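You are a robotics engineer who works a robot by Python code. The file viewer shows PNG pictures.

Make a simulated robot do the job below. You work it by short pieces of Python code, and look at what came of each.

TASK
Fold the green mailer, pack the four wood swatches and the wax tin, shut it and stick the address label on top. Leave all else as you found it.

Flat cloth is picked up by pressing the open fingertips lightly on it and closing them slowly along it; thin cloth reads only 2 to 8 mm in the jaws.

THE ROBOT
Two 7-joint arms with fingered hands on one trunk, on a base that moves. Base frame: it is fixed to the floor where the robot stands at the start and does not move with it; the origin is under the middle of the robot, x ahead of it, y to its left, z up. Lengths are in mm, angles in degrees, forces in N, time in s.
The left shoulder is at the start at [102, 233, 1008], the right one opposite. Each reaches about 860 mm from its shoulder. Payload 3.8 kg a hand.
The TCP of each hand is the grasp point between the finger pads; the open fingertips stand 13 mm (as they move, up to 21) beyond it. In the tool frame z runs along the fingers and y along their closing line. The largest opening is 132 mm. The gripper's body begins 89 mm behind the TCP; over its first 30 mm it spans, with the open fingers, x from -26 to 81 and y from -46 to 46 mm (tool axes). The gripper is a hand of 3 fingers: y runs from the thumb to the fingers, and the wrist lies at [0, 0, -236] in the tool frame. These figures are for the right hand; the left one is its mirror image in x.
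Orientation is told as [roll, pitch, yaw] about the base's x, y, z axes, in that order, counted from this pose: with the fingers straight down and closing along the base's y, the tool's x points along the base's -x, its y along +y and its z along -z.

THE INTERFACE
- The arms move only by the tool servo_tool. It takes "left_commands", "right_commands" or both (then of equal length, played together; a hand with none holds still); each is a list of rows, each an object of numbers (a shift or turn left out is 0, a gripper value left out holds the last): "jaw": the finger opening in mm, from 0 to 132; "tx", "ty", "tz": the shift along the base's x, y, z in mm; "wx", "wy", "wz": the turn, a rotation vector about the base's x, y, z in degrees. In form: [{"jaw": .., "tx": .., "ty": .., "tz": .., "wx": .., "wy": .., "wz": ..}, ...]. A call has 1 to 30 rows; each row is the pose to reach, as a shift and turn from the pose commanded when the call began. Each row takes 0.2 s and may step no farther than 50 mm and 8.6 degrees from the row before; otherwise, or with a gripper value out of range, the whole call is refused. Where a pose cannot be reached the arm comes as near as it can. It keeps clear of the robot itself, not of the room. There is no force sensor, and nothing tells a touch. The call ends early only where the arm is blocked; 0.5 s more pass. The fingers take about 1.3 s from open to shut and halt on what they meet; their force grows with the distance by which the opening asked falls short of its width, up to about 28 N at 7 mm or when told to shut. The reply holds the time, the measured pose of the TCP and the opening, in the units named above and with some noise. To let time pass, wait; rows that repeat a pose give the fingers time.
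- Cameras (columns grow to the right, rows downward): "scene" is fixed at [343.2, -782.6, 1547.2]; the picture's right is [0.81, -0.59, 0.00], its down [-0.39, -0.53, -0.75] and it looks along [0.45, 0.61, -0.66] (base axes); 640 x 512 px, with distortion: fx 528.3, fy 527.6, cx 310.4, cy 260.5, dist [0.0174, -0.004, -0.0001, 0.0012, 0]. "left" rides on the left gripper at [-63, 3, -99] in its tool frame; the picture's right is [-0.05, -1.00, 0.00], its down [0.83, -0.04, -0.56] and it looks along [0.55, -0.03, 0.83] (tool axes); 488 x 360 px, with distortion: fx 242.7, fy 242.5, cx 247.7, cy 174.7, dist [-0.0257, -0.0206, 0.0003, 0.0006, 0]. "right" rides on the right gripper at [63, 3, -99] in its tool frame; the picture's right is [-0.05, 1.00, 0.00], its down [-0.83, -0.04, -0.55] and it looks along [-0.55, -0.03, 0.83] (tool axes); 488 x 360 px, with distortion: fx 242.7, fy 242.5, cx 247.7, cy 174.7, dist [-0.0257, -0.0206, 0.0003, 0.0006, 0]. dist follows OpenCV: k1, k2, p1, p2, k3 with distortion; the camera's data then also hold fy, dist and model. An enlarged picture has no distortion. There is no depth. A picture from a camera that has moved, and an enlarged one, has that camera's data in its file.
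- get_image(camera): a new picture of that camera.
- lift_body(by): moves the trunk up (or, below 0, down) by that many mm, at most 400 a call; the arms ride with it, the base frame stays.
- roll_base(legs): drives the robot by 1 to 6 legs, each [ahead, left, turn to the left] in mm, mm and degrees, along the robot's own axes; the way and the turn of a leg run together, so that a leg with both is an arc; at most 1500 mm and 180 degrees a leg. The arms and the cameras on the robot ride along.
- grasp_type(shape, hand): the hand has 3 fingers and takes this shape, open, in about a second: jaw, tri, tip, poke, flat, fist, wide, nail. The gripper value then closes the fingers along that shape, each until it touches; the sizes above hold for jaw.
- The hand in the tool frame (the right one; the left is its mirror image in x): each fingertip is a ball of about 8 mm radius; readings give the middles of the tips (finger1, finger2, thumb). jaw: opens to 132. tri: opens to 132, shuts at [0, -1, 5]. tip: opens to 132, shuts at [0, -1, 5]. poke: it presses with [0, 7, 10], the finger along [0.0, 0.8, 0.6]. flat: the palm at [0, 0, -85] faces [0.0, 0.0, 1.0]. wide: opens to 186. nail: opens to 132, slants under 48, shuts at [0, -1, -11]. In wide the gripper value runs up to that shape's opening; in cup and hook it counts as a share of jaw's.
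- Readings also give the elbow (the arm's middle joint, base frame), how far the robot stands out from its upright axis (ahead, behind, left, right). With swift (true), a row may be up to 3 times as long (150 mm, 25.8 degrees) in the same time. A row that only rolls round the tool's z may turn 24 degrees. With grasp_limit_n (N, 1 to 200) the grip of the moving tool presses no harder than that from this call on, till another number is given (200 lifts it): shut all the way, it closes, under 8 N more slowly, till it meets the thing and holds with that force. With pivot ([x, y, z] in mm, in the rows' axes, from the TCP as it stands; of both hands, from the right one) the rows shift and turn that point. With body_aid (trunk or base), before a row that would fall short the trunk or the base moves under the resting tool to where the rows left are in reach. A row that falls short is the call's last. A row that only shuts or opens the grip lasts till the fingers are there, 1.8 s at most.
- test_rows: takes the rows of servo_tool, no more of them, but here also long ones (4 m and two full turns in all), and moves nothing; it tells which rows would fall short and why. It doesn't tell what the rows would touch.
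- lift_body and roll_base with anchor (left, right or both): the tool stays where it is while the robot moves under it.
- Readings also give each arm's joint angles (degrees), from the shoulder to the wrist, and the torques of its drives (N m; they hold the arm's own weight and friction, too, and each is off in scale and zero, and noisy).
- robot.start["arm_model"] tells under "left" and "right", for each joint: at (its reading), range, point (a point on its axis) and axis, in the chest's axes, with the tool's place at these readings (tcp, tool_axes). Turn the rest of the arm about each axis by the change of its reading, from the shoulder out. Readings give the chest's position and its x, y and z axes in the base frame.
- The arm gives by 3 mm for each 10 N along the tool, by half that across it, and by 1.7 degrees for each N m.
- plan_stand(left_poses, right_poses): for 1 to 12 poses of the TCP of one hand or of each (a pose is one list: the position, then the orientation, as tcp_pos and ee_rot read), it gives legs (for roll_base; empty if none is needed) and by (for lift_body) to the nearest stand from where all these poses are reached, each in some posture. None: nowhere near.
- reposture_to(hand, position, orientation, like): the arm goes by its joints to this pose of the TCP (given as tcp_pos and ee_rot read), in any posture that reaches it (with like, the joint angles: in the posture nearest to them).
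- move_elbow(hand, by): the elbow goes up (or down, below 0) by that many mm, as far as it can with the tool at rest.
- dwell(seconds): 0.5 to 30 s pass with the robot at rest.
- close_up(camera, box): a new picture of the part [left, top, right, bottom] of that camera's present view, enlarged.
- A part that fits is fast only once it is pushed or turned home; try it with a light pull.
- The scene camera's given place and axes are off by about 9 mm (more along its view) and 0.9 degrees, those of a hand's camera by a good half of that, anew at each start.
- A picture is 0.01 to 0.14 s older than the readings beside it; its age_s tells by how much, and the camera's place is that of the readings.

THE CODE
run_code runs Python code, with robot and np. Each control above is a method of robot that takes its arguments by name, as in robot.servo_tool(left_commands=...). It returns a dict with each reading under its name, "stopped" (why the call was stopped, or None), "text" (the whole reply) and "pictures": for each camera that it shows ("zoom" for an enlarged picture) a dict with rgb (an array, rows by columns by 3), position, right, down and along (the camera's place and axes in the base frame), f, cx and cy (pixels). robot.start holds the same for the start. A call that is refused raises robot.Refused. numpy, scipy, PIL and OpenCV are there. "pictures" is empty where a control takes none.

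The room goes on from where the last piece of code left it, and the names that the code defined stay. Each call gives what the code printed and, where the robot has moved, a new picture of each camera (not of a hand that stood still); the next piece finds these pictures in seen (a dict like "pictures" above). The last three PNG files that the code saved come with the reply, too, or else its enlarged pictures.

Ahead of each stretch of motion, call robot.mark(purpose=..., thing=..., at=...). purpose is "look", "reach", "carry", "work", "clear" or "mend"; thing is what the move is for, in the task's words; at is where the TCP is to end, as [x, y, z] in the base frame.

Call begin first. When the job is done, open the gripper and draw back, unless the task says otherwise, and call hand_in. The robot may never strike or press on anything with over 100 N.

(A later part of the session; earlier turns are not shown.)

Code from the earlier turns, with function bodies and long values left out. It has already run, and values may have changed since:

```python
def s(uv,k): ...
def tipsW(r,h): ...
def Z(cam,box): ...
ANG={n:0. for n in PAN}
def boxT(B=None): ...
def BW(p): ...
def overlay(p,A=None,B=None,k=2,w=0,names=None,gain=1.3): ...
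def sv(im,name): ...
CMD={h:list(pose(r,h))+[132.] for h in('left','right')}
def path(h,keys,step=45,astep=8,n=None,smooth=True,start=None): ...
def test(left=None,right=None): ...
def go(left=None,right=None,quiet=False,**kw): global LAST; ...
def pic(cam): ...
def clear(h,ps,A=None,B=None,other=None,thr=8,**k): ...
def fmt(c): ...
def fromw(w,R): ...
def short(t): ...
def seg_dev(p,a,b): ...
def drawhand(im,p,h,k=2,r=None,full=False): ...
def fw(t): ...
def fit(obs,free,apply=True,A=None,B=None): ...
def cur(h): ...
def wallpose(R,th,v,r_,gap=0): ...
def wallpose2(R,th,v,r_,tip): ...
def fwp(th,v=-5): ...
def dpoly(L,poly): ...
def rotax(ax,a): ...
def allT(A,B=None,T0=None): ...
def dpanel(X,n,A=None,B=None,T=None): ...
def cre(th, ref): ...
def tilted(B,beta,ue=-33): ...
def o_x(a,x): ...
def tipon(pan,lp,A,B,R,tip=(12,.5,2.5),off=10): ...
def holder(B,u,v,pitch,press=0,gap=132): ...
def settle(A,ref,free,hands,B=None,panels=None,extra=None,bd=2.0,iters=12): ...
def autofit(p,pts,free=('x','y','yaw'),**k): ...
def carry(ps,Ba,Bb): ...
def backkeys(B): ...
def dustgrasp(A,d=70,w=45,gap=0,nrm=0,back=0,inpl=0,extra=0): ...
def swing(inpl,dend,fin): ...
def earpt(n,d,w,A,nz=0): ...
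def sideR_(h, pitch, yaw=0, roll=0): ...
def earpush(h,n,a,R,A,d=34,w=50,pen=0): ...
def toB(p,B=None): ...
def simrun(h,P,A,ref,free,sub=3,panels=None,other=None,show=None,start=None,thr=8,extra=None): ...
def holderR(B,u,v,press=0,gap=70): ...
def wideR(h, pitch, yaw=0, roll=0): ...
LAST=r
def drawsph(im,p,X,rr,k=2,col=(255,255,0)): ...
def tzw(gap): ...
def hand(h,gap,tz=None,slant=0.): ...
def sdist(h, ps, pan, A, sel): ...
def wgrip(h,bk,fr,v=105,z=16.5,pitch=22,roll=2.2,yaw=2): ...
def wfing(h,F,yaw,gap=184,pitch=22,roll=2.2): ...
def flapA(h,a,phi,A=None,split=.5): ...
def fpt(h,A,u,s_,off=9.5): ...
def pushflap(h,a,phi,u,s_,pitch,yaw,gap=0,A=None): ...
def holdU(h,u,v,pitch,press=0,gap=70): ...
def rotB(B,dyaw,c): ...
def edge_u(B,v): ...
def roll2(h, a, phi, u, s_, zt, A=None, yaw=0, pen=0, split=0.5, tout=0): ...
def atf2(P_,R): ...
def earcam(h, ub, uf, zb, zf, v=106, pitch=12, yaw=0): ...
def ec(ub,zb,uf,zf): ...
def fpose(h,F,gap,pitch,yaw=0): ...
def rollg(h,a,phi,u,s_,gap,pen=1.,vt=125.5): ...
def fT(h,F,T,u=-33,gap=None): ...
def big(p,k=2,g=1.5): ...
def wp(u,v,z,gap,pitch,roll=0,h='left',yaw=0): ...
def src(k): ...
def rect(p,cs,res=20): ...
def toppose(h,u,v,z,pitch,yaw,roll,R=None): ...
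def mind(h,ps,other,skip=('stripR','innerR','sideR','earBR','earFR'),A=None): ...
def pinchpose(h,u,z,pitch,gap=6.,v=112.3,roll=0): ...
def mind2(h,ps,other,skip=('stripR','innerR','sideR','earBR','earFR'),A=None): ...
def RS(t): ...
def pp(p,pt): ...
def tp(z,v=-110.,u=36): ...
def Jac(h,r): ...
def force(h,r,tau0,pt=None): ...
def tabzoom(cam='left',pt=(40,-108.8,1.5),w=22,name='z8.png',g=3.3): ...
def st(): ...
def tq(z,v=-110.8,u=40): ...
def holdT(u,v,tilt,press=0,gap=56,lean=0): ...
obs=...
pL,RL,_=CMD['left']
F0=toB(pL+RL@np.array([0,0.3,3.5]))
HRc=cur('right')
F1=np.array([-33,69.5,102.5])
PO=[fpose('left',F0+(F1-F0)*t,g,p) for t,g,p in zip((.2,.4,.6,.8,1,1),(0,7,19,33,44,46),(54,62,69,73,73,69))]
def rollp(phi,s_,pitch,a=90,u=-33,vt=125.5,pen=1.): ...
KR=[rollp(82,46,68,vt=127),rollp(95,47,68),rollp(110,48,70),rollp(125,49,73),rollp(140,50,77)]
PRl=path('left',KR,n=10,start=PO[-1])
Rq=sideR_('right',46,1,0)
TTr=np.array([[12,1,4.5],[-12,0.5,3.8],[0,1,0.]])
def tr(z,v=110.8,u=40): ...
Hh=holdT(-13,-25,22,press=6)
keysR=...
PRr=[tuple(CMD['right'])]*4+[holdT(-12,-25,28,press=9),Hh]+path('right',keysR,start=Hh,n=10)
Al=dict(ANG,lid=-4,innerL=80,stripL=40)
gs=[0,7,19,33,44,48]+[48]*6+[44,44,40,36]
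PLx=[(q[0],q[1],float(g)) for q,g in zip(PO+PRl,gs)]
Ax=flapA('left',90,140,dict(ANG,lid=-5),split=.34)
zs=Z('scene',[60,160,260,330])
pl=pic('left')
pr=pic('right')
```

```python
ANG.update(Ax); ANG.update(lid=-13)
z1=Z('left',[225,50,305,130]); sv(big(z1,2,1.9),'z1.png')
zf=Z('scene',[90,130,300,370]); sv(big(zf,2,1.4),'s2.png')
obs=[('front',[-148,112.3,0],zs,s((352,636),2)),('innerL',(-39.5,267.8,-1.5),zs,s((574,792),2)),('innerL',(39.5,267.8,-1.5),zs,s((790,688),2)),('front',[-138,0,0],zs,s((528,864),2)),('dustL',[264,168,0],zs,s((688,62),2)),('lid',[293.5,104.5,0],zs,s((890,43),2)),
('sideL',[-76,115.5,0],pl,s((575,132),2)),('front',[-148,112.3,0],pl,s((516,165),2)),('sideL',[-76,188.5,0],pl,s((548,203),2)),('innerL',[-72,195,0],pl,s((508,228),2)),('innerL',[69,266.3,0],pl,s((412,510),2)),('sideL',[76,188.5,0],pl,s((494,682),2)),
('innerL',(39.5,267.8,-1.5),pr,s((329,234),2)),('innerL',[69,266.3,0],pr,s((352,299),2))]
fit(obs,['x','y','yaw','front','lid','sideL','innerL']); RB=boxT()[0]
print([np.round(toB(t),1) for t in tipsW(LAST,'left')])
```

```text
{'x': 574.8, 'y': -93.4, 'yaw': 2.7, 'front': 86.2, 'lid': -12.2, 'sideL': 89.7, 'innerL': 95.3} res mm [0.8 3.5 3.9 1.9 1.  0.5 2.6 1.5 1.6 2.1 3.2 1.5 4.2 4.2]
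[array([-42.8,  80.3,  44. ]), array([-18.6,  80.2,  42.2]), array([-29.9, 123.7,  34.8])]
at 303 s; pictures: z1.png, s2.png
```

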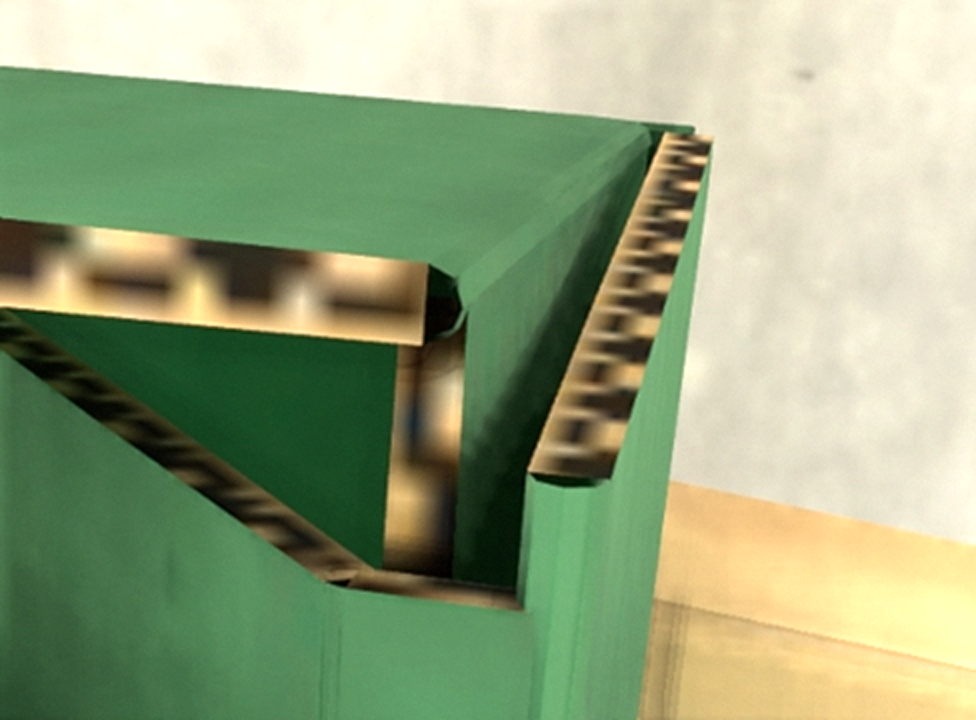

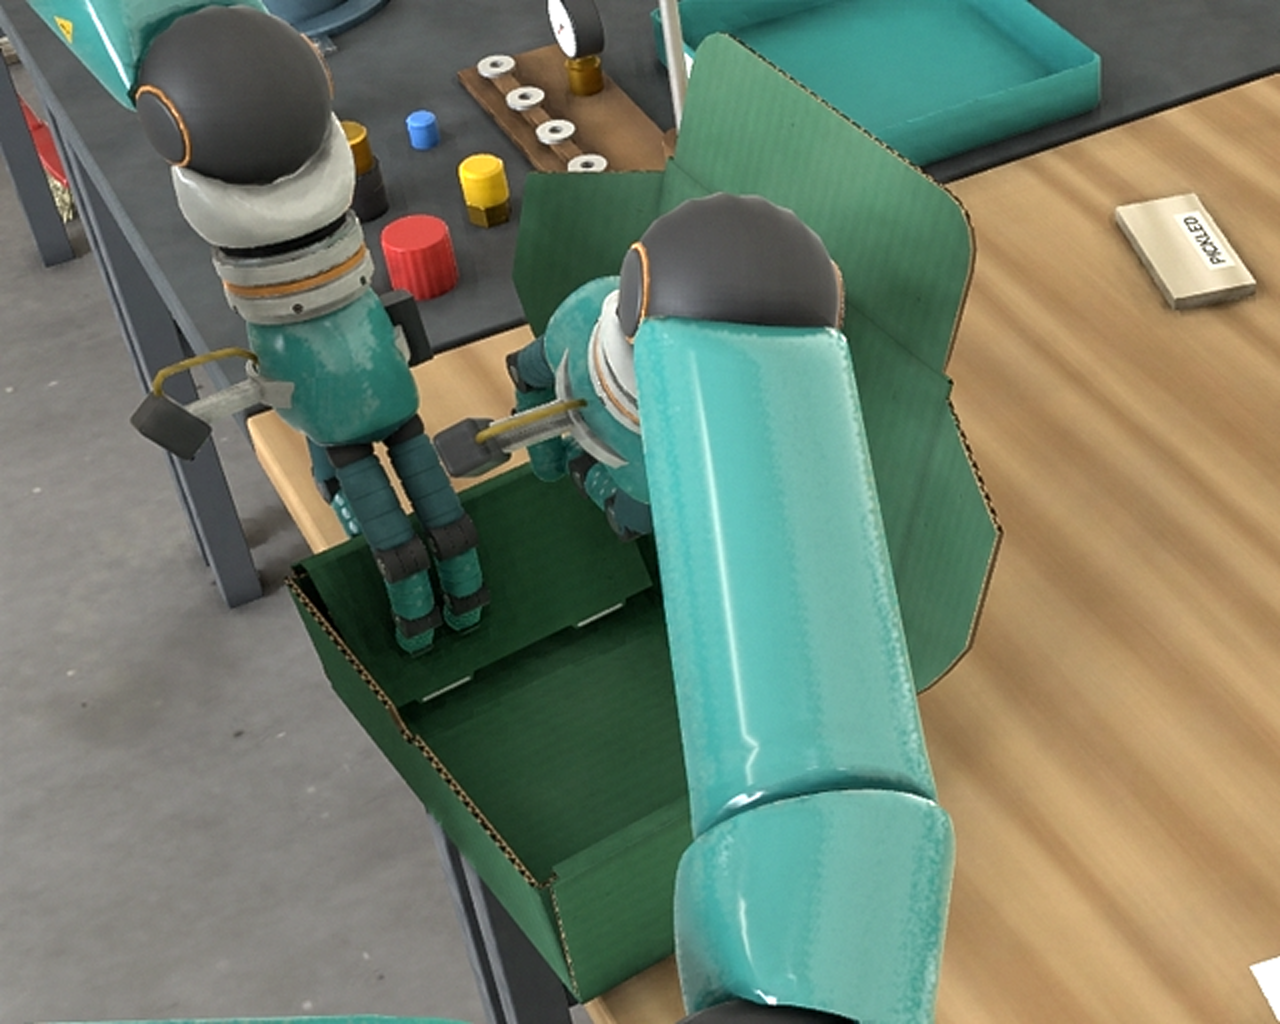

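```python
KR=[fT('left',(86,32),(124.5,26),u=-32),fT('left',(94,25),(124.5,23),u=-32),fT('left',(100,22.5),(124.5,22.5),u=-32,gap=5)]
PLx=path('left',KR,n=6)
print([(np.round(toB(q[0])).tolist(),round(q[2])) for q in PLx]); t=short(test(PLx)); print(t)
```

```text
[([-32.0, 106.0, 38.0], 29), ([-32.0, 106.0, 34.0], 22), ([-32.0, 107.0, 31.0], 18), ([-32.0, 109.0, 29.0], 15), ([-32.0, 111.0, 28.0], 10), ([-32.0, 112.0, 27.0], 5)]
every row is in reach
at 305 s; pictures: scene
```

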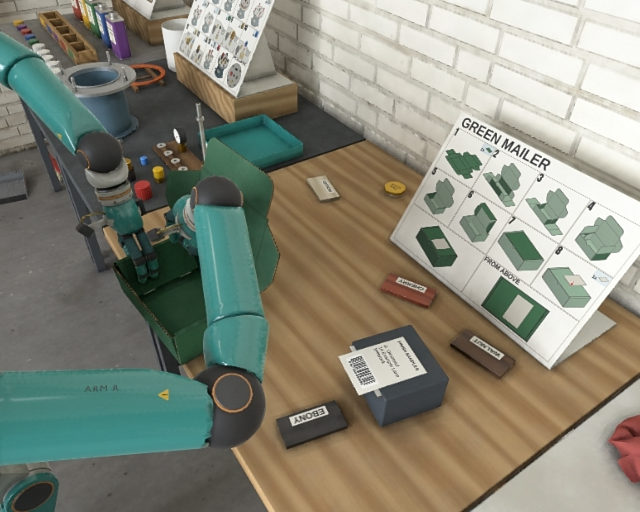

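```python
PLx.append((PLx[-1][0],PLx[-1][1],0.))
robot.mark(purpose='work',thing='green mailer: press the left inner wall out against the ears',at=list(map(float,PLx[-1][0])))
r=go(PLx,None,grasp_limit_n=14); print([np.round(toB(t),1) for t in tipsW(LAST,'left')])
z1=Z('left',[195,65,335,185]); sv(big(z1,2,1.9),'z1.png'); z8=tabzoom('right',(38,108.8,1.5),w=34,g=3.0); pr=pic('right'); sv(overlay(pr,flapA('left',90,180,split=.33),gain=1.7),'r.png')
```

```text
NOTE ["left joints allow a turn about the tool's z of: [340.0, 0.0]"]
left tcp [539.3  14.3 833.4] err [ 1.7 -2.9  5. ] aerr [-1.  -0.3 -0.3] gap 25.5 tips [[-11.7, 20.6, 2.0], [12.3, 21.7, 3.0], [0.0, -13.1, 1.4]] 
    q [135.7, 52.8, -120.3, 116.9, -76.8, 50.9, 171.8] tau [8.73, 1.46, -0.21, -0.28, -0.27, 1.32, -0.01] elbow [470.0, 248.1, 1246.2]
t 306.7 stopped None chest [143.9, -90.7, 1102.3]
[array([-42.2,  88.7,  30.8]), array([-18.2,  87.5,  29.9]), array([-30.3, 122.3,  30.9])]
px/mm v,z -9.7 6.1
at 308 s; pictures: scene, left, z1.png, z8.png, r.png
```

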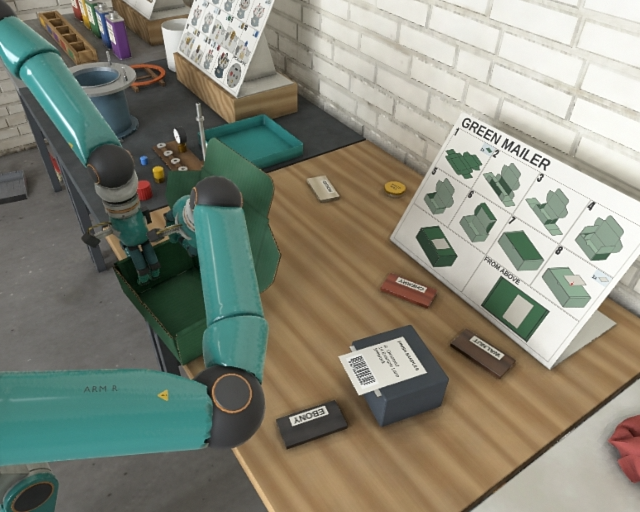

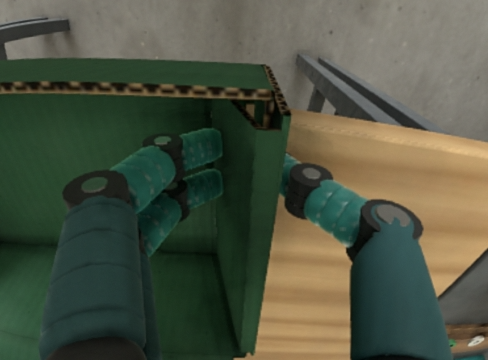

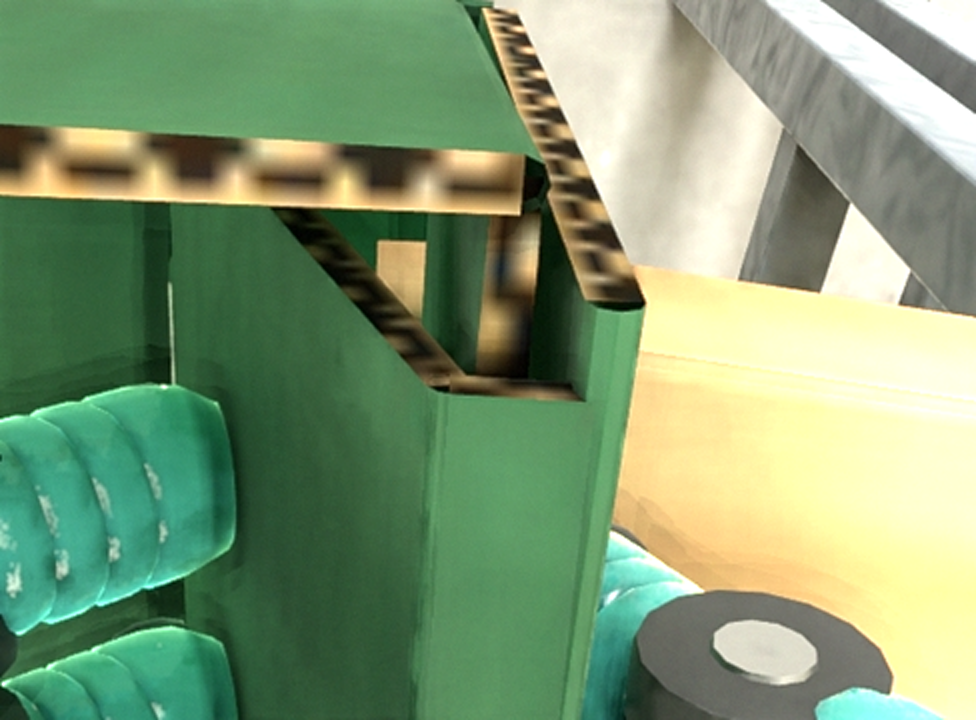

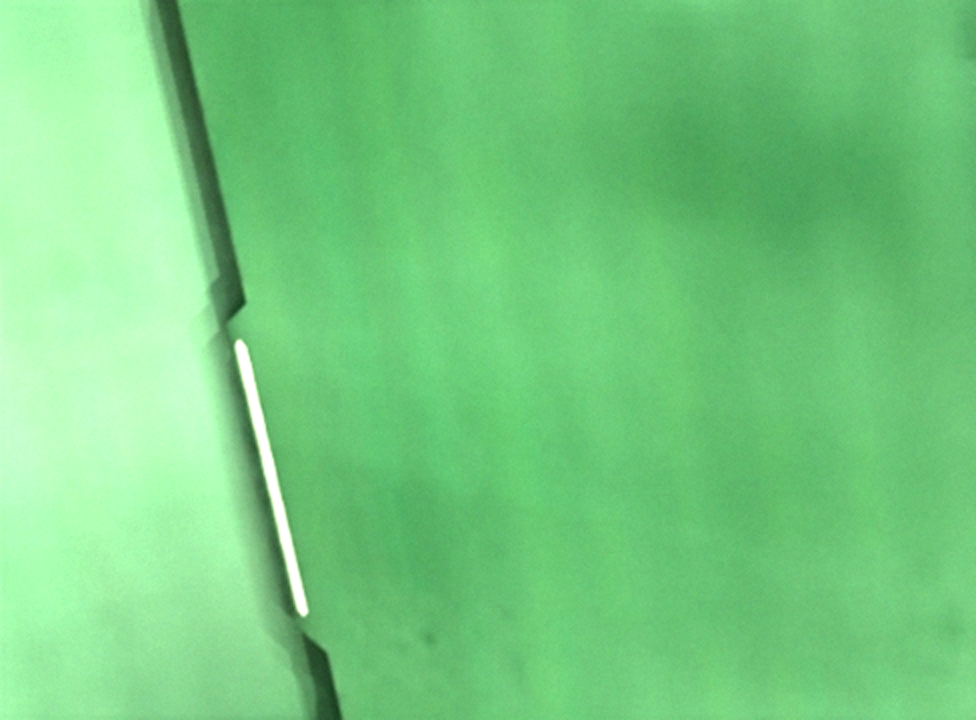

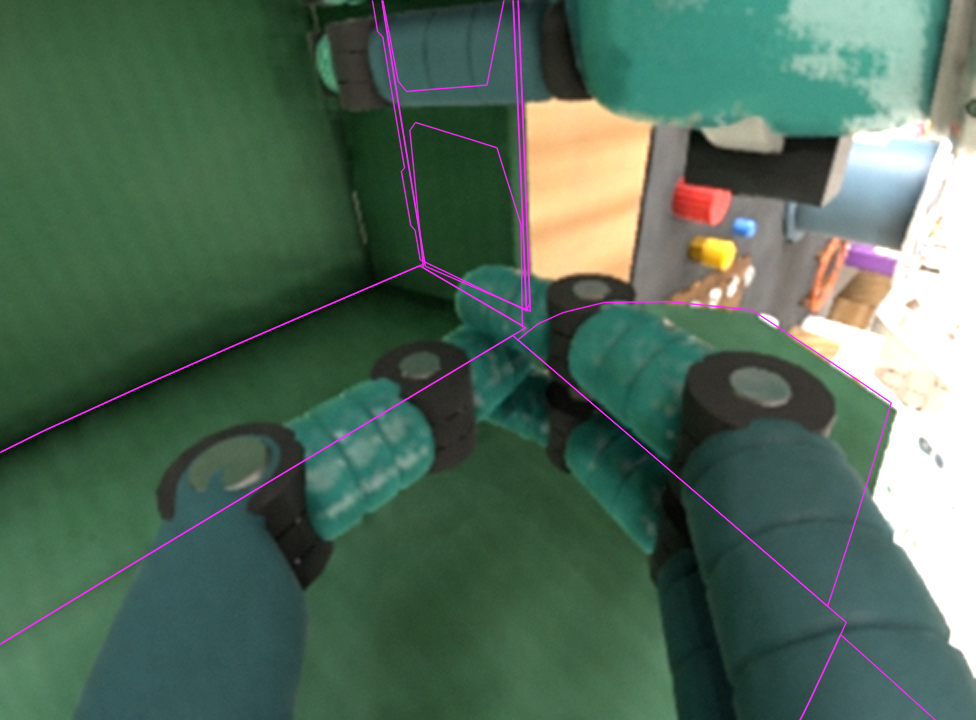

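```python
c=CMD['left']
PLx=[(c[0]+[0,0,3]+RB@[0,-1.5,0],c[1],0.),(c[0]+[0,0,5]+RB@[0,-2,0],c[1],0.),(c[0]+[0,0,5]+RB@[0,-2,0],c[1],0.)]
r=go(PLx,None,grasp_limit_n=200); print([np.round(toB(t),1) for t in tipsW(LAST,'left')])
z1=Z('left',[195,65,335,185]); sv(big(z1,2,1.9),'z1.png'); z8=tabzoom('right',(38,104,1.5),w=34,g=3.0)
def stripang(z,pts,sg=1):
    P0=np.array([-72,sg*112.3,74.]); a=pp(z,P0); ev=pp(z,P0+[0,-sg,0])-a; ez_=pp(z,P0+[0,0,1])-a; M=np.array([ev,ez_]).T
    q=np.array(pts,float); wv=np.linalg.solve(M,(q[3]+q[2]-q[0]-q[1])/2); print(M.T,wv,np.linalg.norm(wv).round(2),np.degrees(np.arctan2(*wv)).round(1))
stripang(z1,[(585,401),(565,383),(462,376),(443,392)])
```

```text
NOTE ["left joints allow a turn about the tool's z of: [340.0, 0.0]"]
left tcp [538.4  15.8 835.1] err [0.7 0.6 1.7] aerr [-0.2  0.1 -0.1] gap 14.0 tips [[-11.7, 14.4, 4.0], [11.8, 14.4, 3.7], [-0.7, -7.2, 0.7]] 
    q [136.0, 52.6, -120.3, 116.8, -76.4, 51.6, 171.9] tau [14.56, 1.63, 5.29, -1.0, -0.03, -0.04, 0.03] elbow [470.2, 244.3, 1247.0]
t 311.7 stopped None chest [143.4, -90.7, 1102.1]
[array([-43. ,  96.4,  30.3]), array([-19.5,  96.4,  30.5]), array([-31.9, 118. ,  33.5])]
px/mm v,z -10.0 6.0
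[[-22.3  -0.9]
 [  1.9   9.9]] [ 5.5 -0.3] 5.47 93.2
at 313 s; pictures: scene, left, z1.png, z8.png
```

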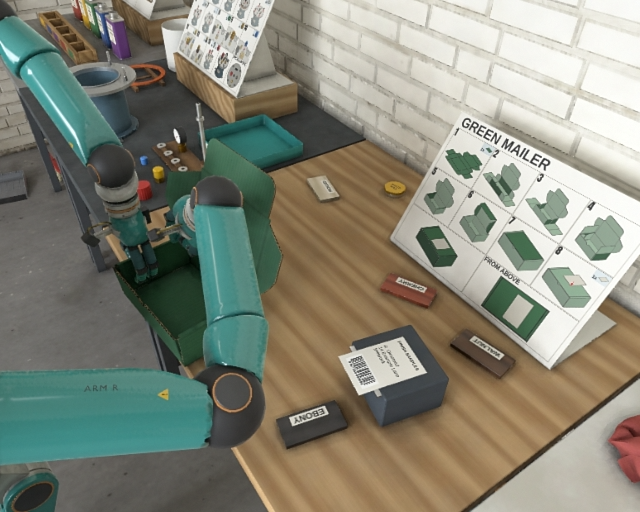

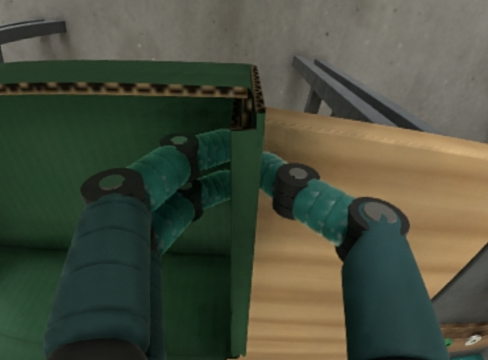

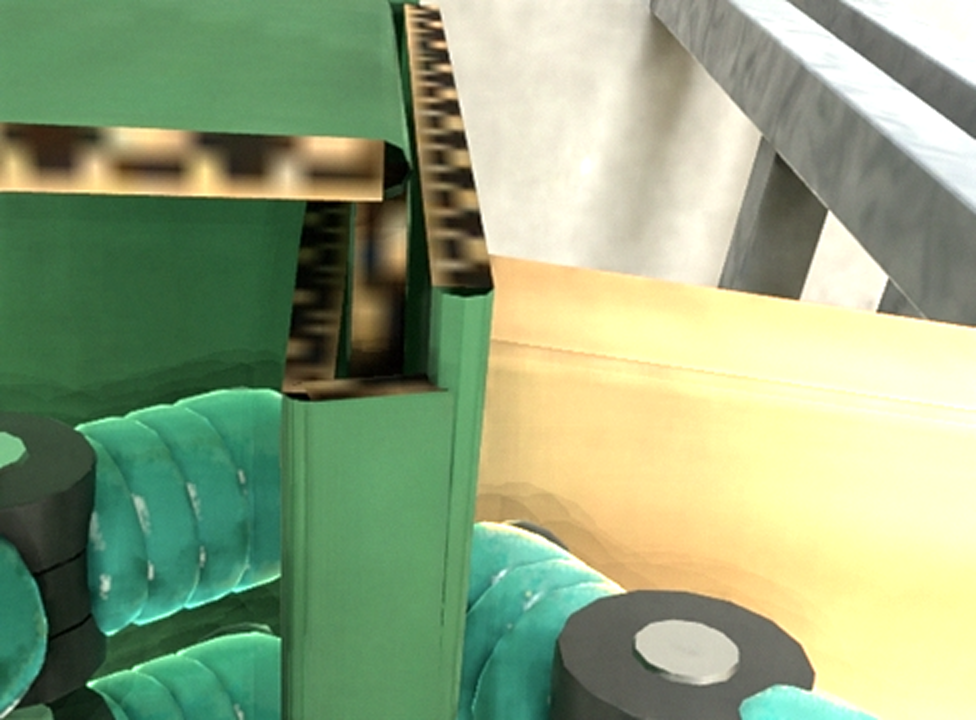

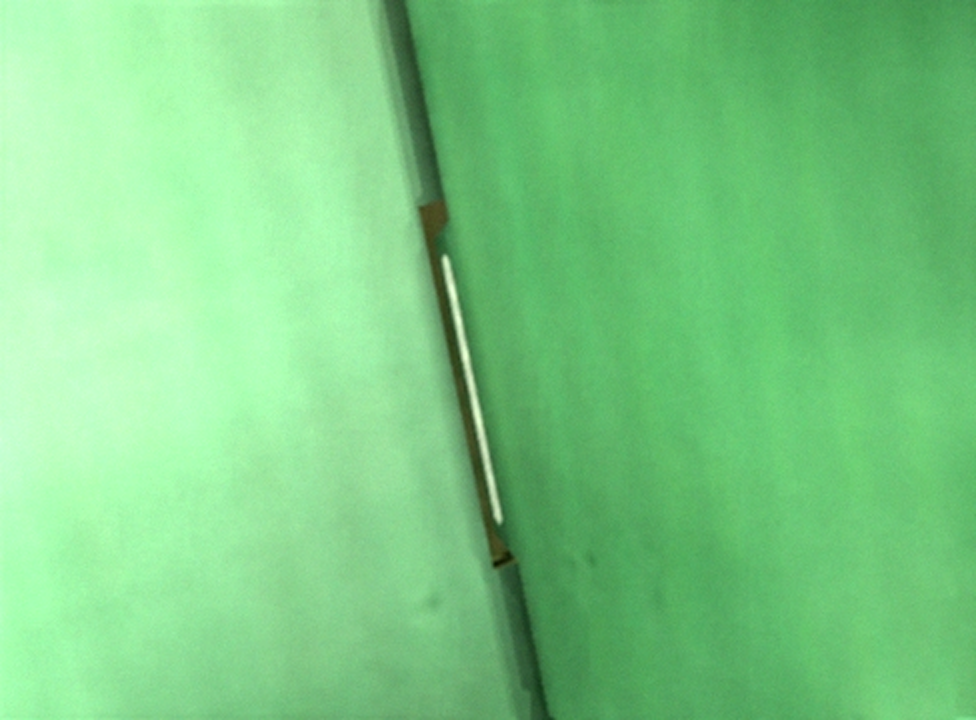

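```python
ANG.update(sideL=90,stripL=66,innerL=114)
pr=pic('right'); zs=Z('scene',[90,130,300,370]); sv(big(zs,2,1.4),'s2.png')
obs=[('sideL',[-76,188.5,0],z1,s((466,286),2)),('stripL',[-72,188.5,0],z1,s((437,384),2)),('stripL',[-72,195,0],z1,s((303,390),2)),('front',[-148,112.3,0],z1,s((384,171),2)),('sideL',[-76,115.5,0],z1,s((421,6),2)),
('base',[55.5,106.7,1.5],z8,s((494,568),2)),('base',[24,106.7,1.5],z8,s((419,207),2))]
fit(obs,['x','y','yaw','front']); RB=boxT()[0]
print([np.round(toB(t),1) for t in tipsW(LAST,'left')])
z7=Z('right',[170,30,310,170]); sv(overlay(z7,gain=2.0,names=['innerL','stripL','sideL']),'z7.png'); sv(overlay(zs),'s.png')
```

```text
{'x': 573.4, 'y': -99.9, 'yaw': 2.5, 'front': 84.2} res mm [1.3 0.9 1.4 0.2 1.  1.2 1.4]
[array([-41.6, 102.7,  30.3]), array([-18.1, 102.8,  30.5]), array([-30.6, 124.4,  33.5])]
at 316 s; pictures: s2.png, z7.png, s.png
```

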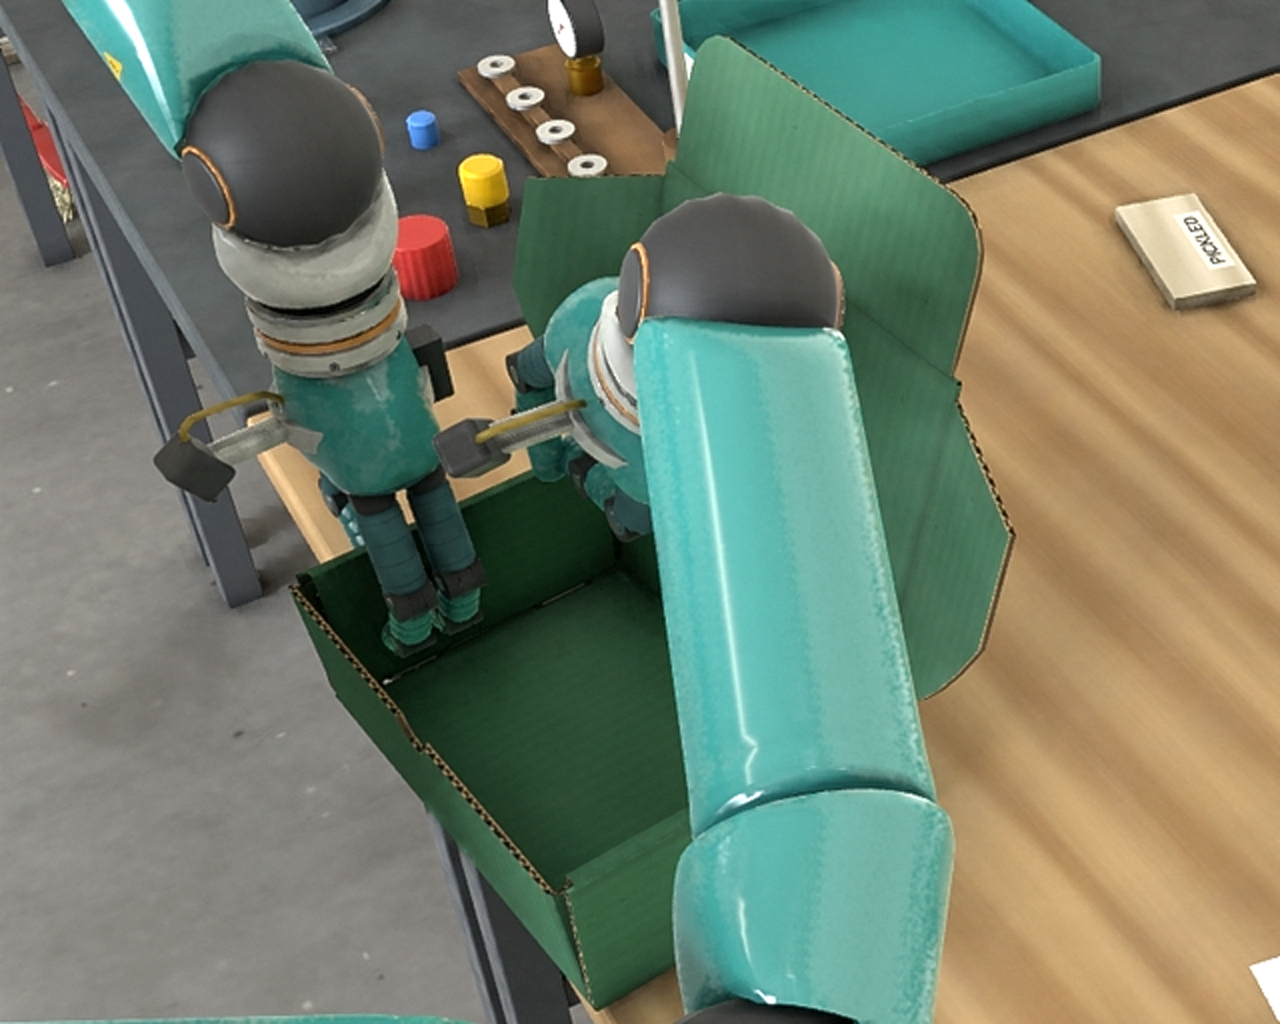

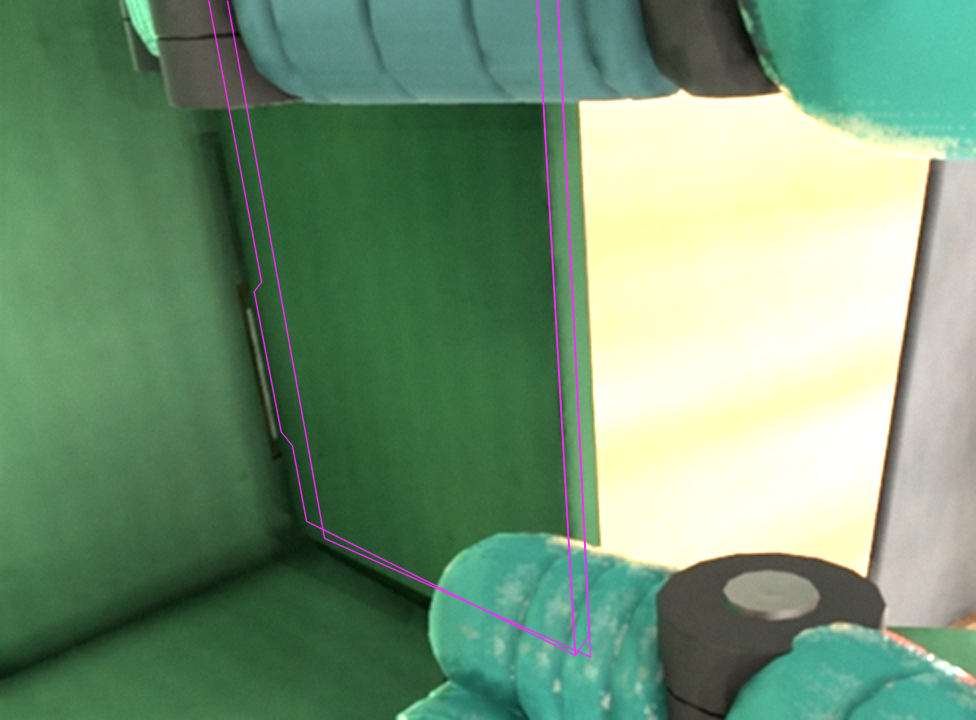

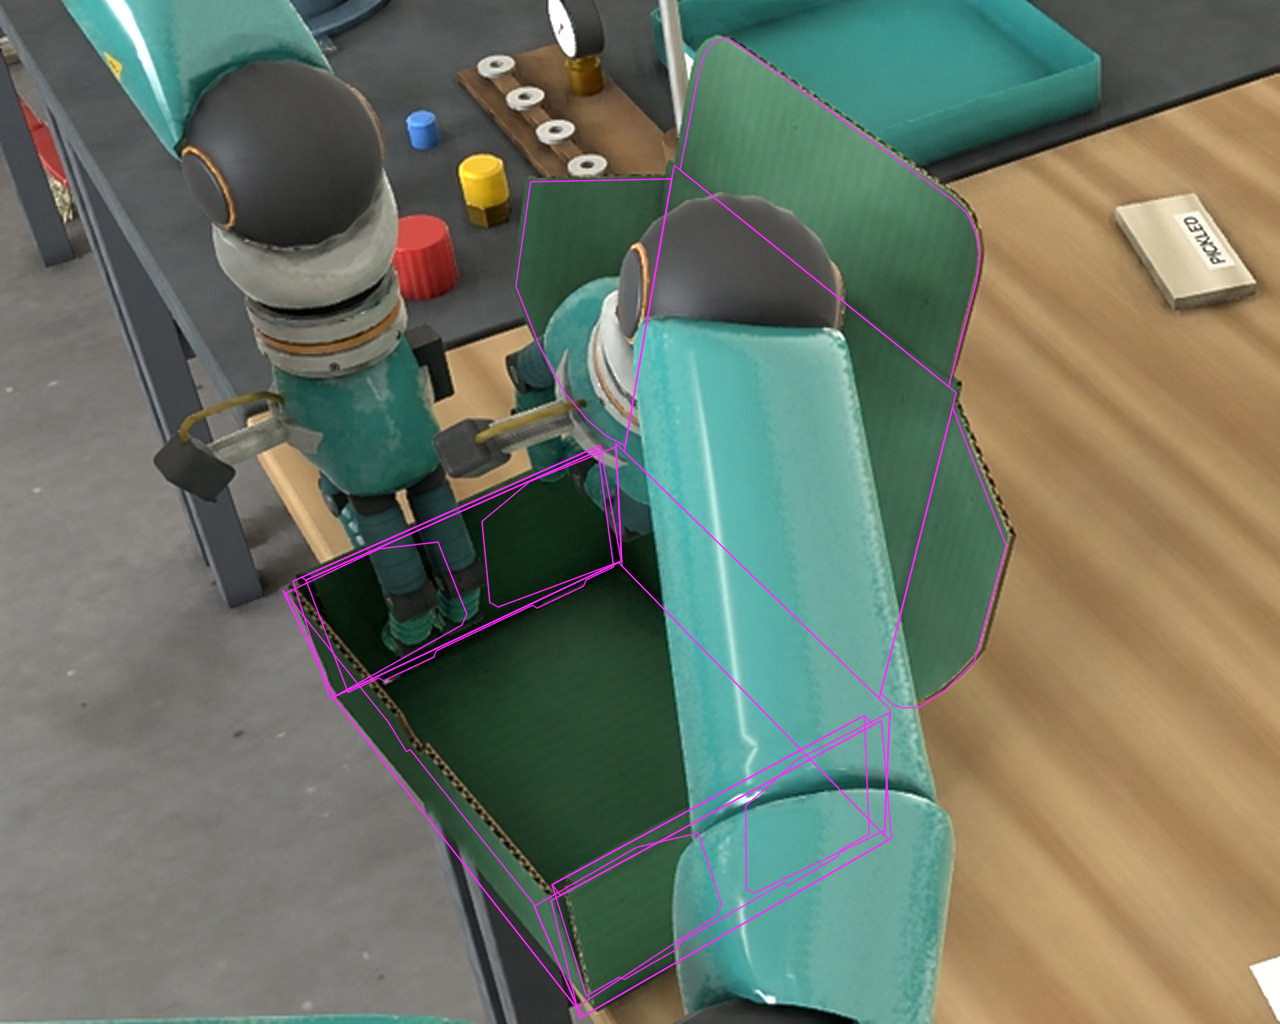

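```python
HLc=cur('left'); HLc=(HLc[0],HLc[1],6.)
Rq=sideR_('right',52,-1,0)
def tr(z,v=111.6,u=43): return (BW([u,v,z])-Rq@np.array([0.5,1.5,3.3]),Rq,0.)
print(mind2('right',tr(84),HLc,skip=('stripL','innerL','sideL','earBL')))
PRx=path('right',[tr(112,88,42),tr(94)],step=35)+[tr(86),tr(78,110.6),tr(71,109),tr(65,106.5)]
print([mind2('right',k,HLc,skip=('stripL','innerL','sideL','earBL'))[0] for k in PRx]); t=short(test(None,PRx)); print(t); assert t.startswith('every')
robot.mark(purpose='work',thing='green mailer: press the top of the left side wall down',at=list(map(float,PRx[-1][0])))
c=CMD['left']; go([(c[0],c[1],0.)],None,quiet=True,grasp_limit_n=10)
r=go(None,PRx,quiet=True); TR0=[15.0,5.4,6.6,2.0,0.2,0.6,0.0]; TL0=[15.5,1.6,6.2,-1.0,0,0,0]; st()
z1=Z('left',[195,65,335,185]); sv(big(z1,2,1.9),'z1.png'); z8=tabzoom('right',(38,108.8,1.5),w=28,g=3.0)
```

```text
[(9.8, 'O:backbox/f1.7'), (11.5, 'dustL/f2tip'), (19.2, 'back/f2tip')]
[(19.0, 'O:backbox/f1.7'), (9.8, 'O:backbox/f1.6'), (9.5, 'O:backbox/f1.7'), (9.9, 'O:backbox/f1.8'), (11.5, 'O:backbox/f1.8'), (13.6, 'O:backbox/f1.9')]
every row is in reach
NOTE ["left joints allow a turn about the tool's z of: [340.0, 0.0]"]
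NOTE ["right joints allow a turn about the tool's z of: [200.0, -140.0]"]
L [array([-42.7, 100.9,  29.5]), array([-19.3, 101.5,  29.4]), array([-31.1, 123.3,  30.3])] [ 2.1 -1.5  1.9] [-0.5 -1.2  1.1]
R [array([ 31.7, 112.3,  82.6]), array([ 55.7, 112.6,  82.8]), array([ 44.3, 108.7,  84.8])] [ 0.1 -0.9 23.9] [ 0.2  2.7 15.7]
px/mm v,z -18.2 7.0
at 321 s; pictures: scene, right, left, z1.png, z8.png
```

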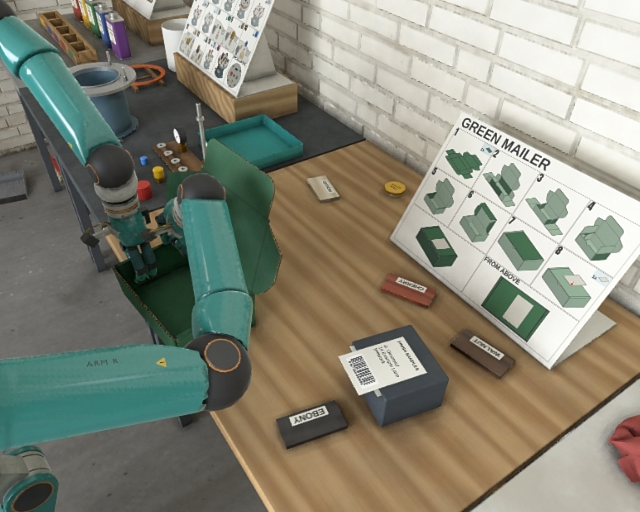

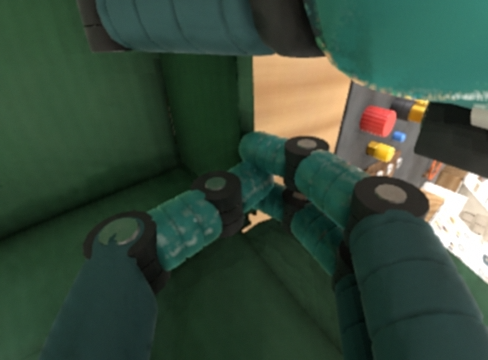

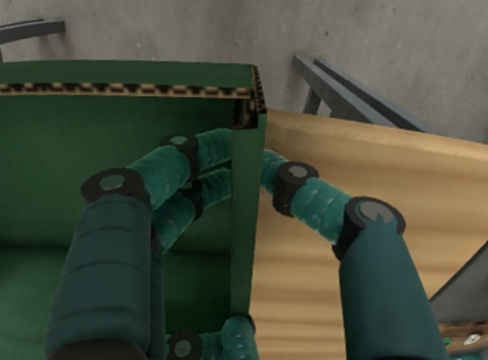

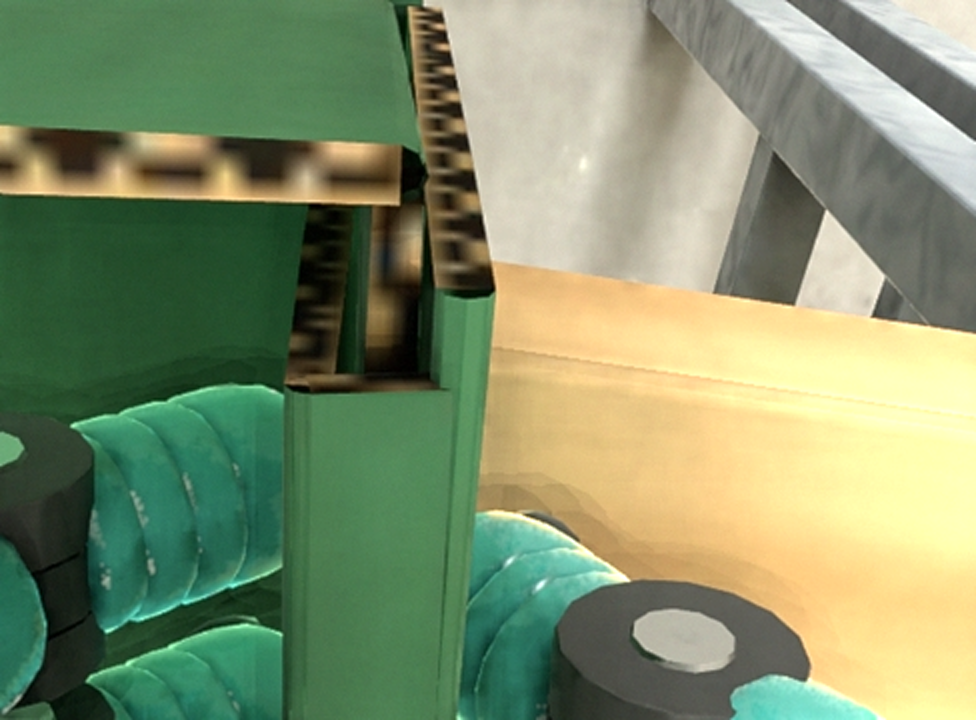

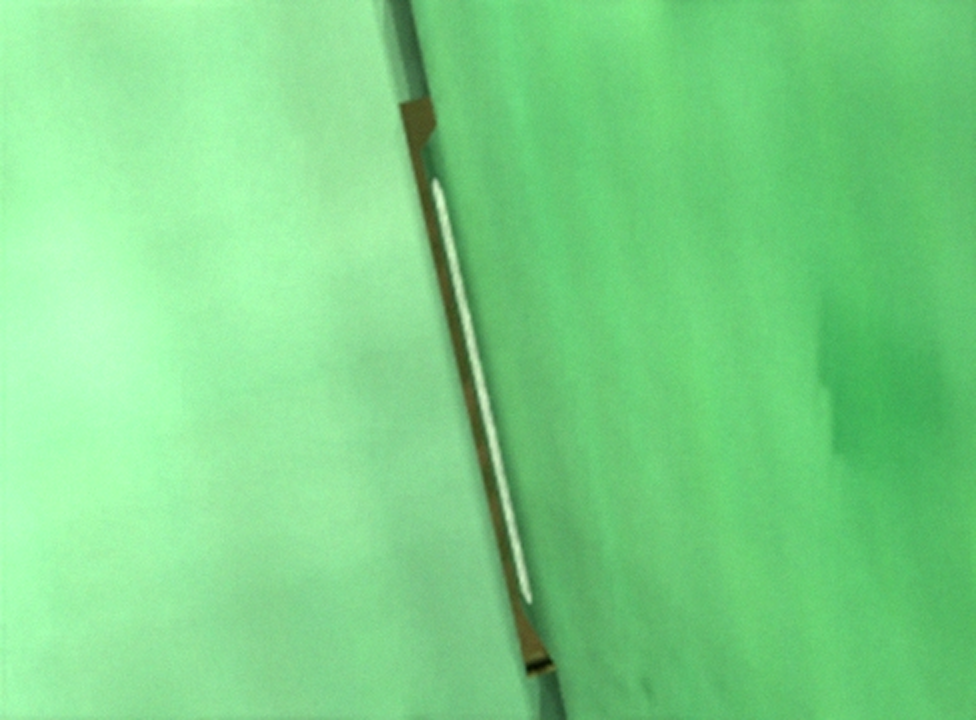

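```python
r=go(None,[tr(60,105),tr(55,103.5),tr(51,102.3)],quiet=True); st()
z1=Z('left',[195,65,335,185]); sv(big(z1,2,1.9),'z1.png'); z8=tabzoom('right',(38,108.8,1.5),w=28,g=3.0)
```

```text
NOTE ["right joints allow a turn about the tool's z of: [200.0, -140.0]"]
L [array([-43. , 101.3,  29.5]), array([-19.6, 101.9,  29.4]), array([-31.3, 123.7,  30.3])] [ 3.  -0.2  2.9] [-0.8 -0.8  1.1]
R [array([ 31.4, 113.3,  80.5]), array([ 55. , 113.6,  80.5]), array([ 43.4, 105.5,  83.2])] [ 0.3 -1.7 40.6] [-0.1  2.8 25.5]
px/mm v,z -18.4 7.8
at 322 s; pictures: scene, z1.png, z8.png
```

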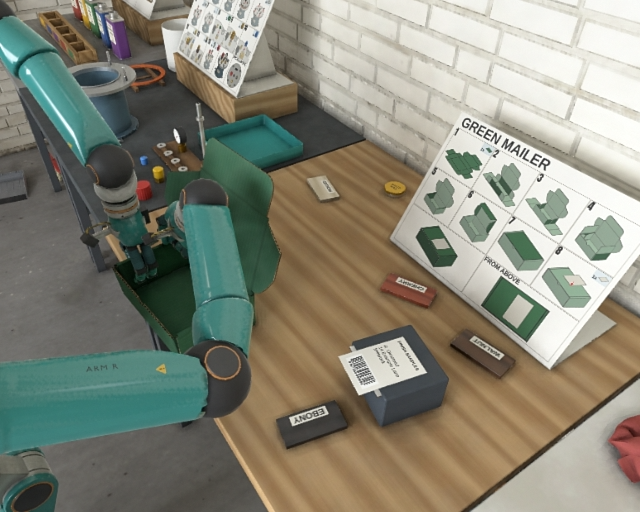

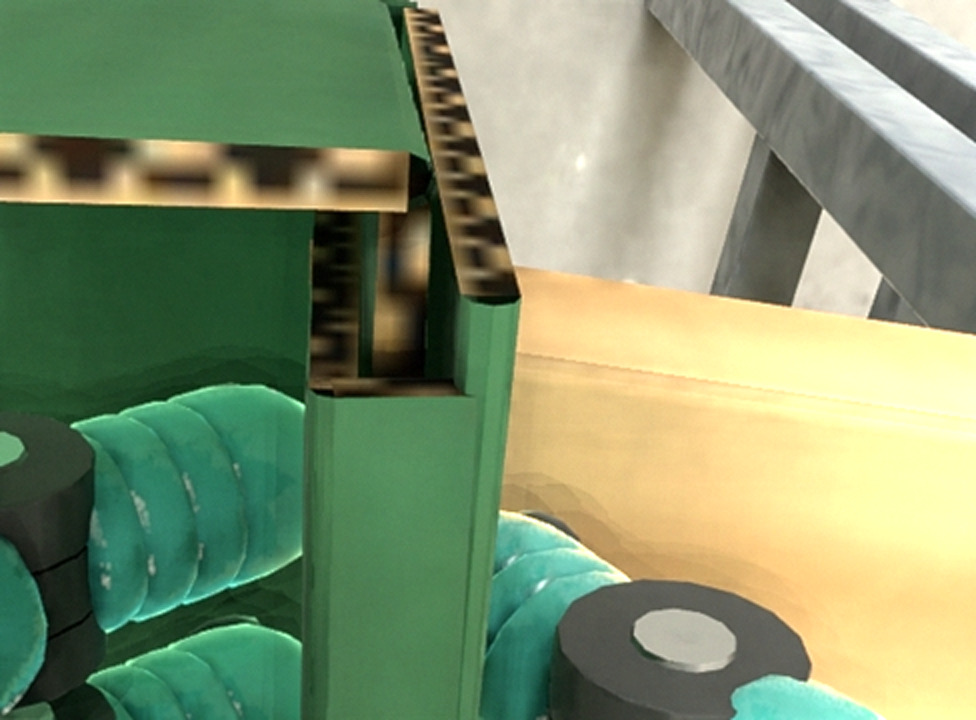

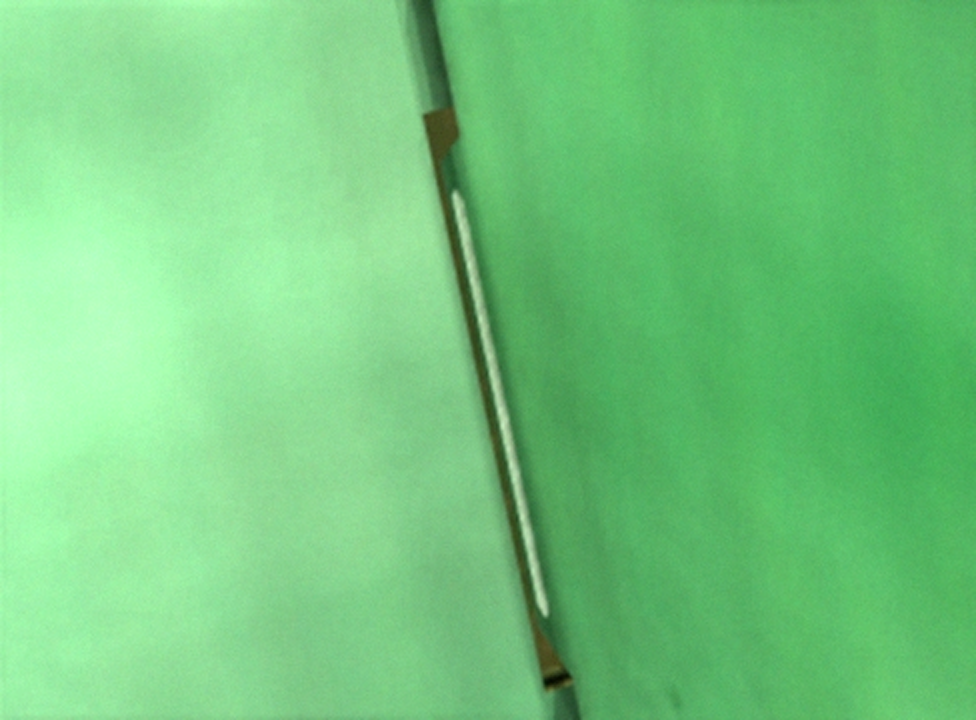

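```python
r=go(None,[tr(47.5,100),tr(44,98)],quiet=True); st()
z1=Z('left',[195,65,335,185]); sv(big(z1,2,1.9),'z1.png'); z8=tabzoom('right',(38,108.8,1.5),w=28,g=3.0)
```

```text
NOTE ["right joints allow a turn about the tool's z of: [200.0, -140.0]"]
L [array([-42.6, 103.9,  28.1]), array([-19.2, 104.6,  28. ]), array([-30.7, 127.8,  28.3])] [3.4 3.2 1.8] [-0.5  1.8 -0.3]
R [array([ 31.5, 118.5,  79.8]), array([ 54.8, 118. ,  79.4]), array([ 43.3, 100.4,  71.7])] [-0.4 -0.5 42.5] [-0.5  4.2 27.4]
px/mm v,z -18.2 8.6
at 322 s; pictures: scene, right, z1.png, z8.png
```

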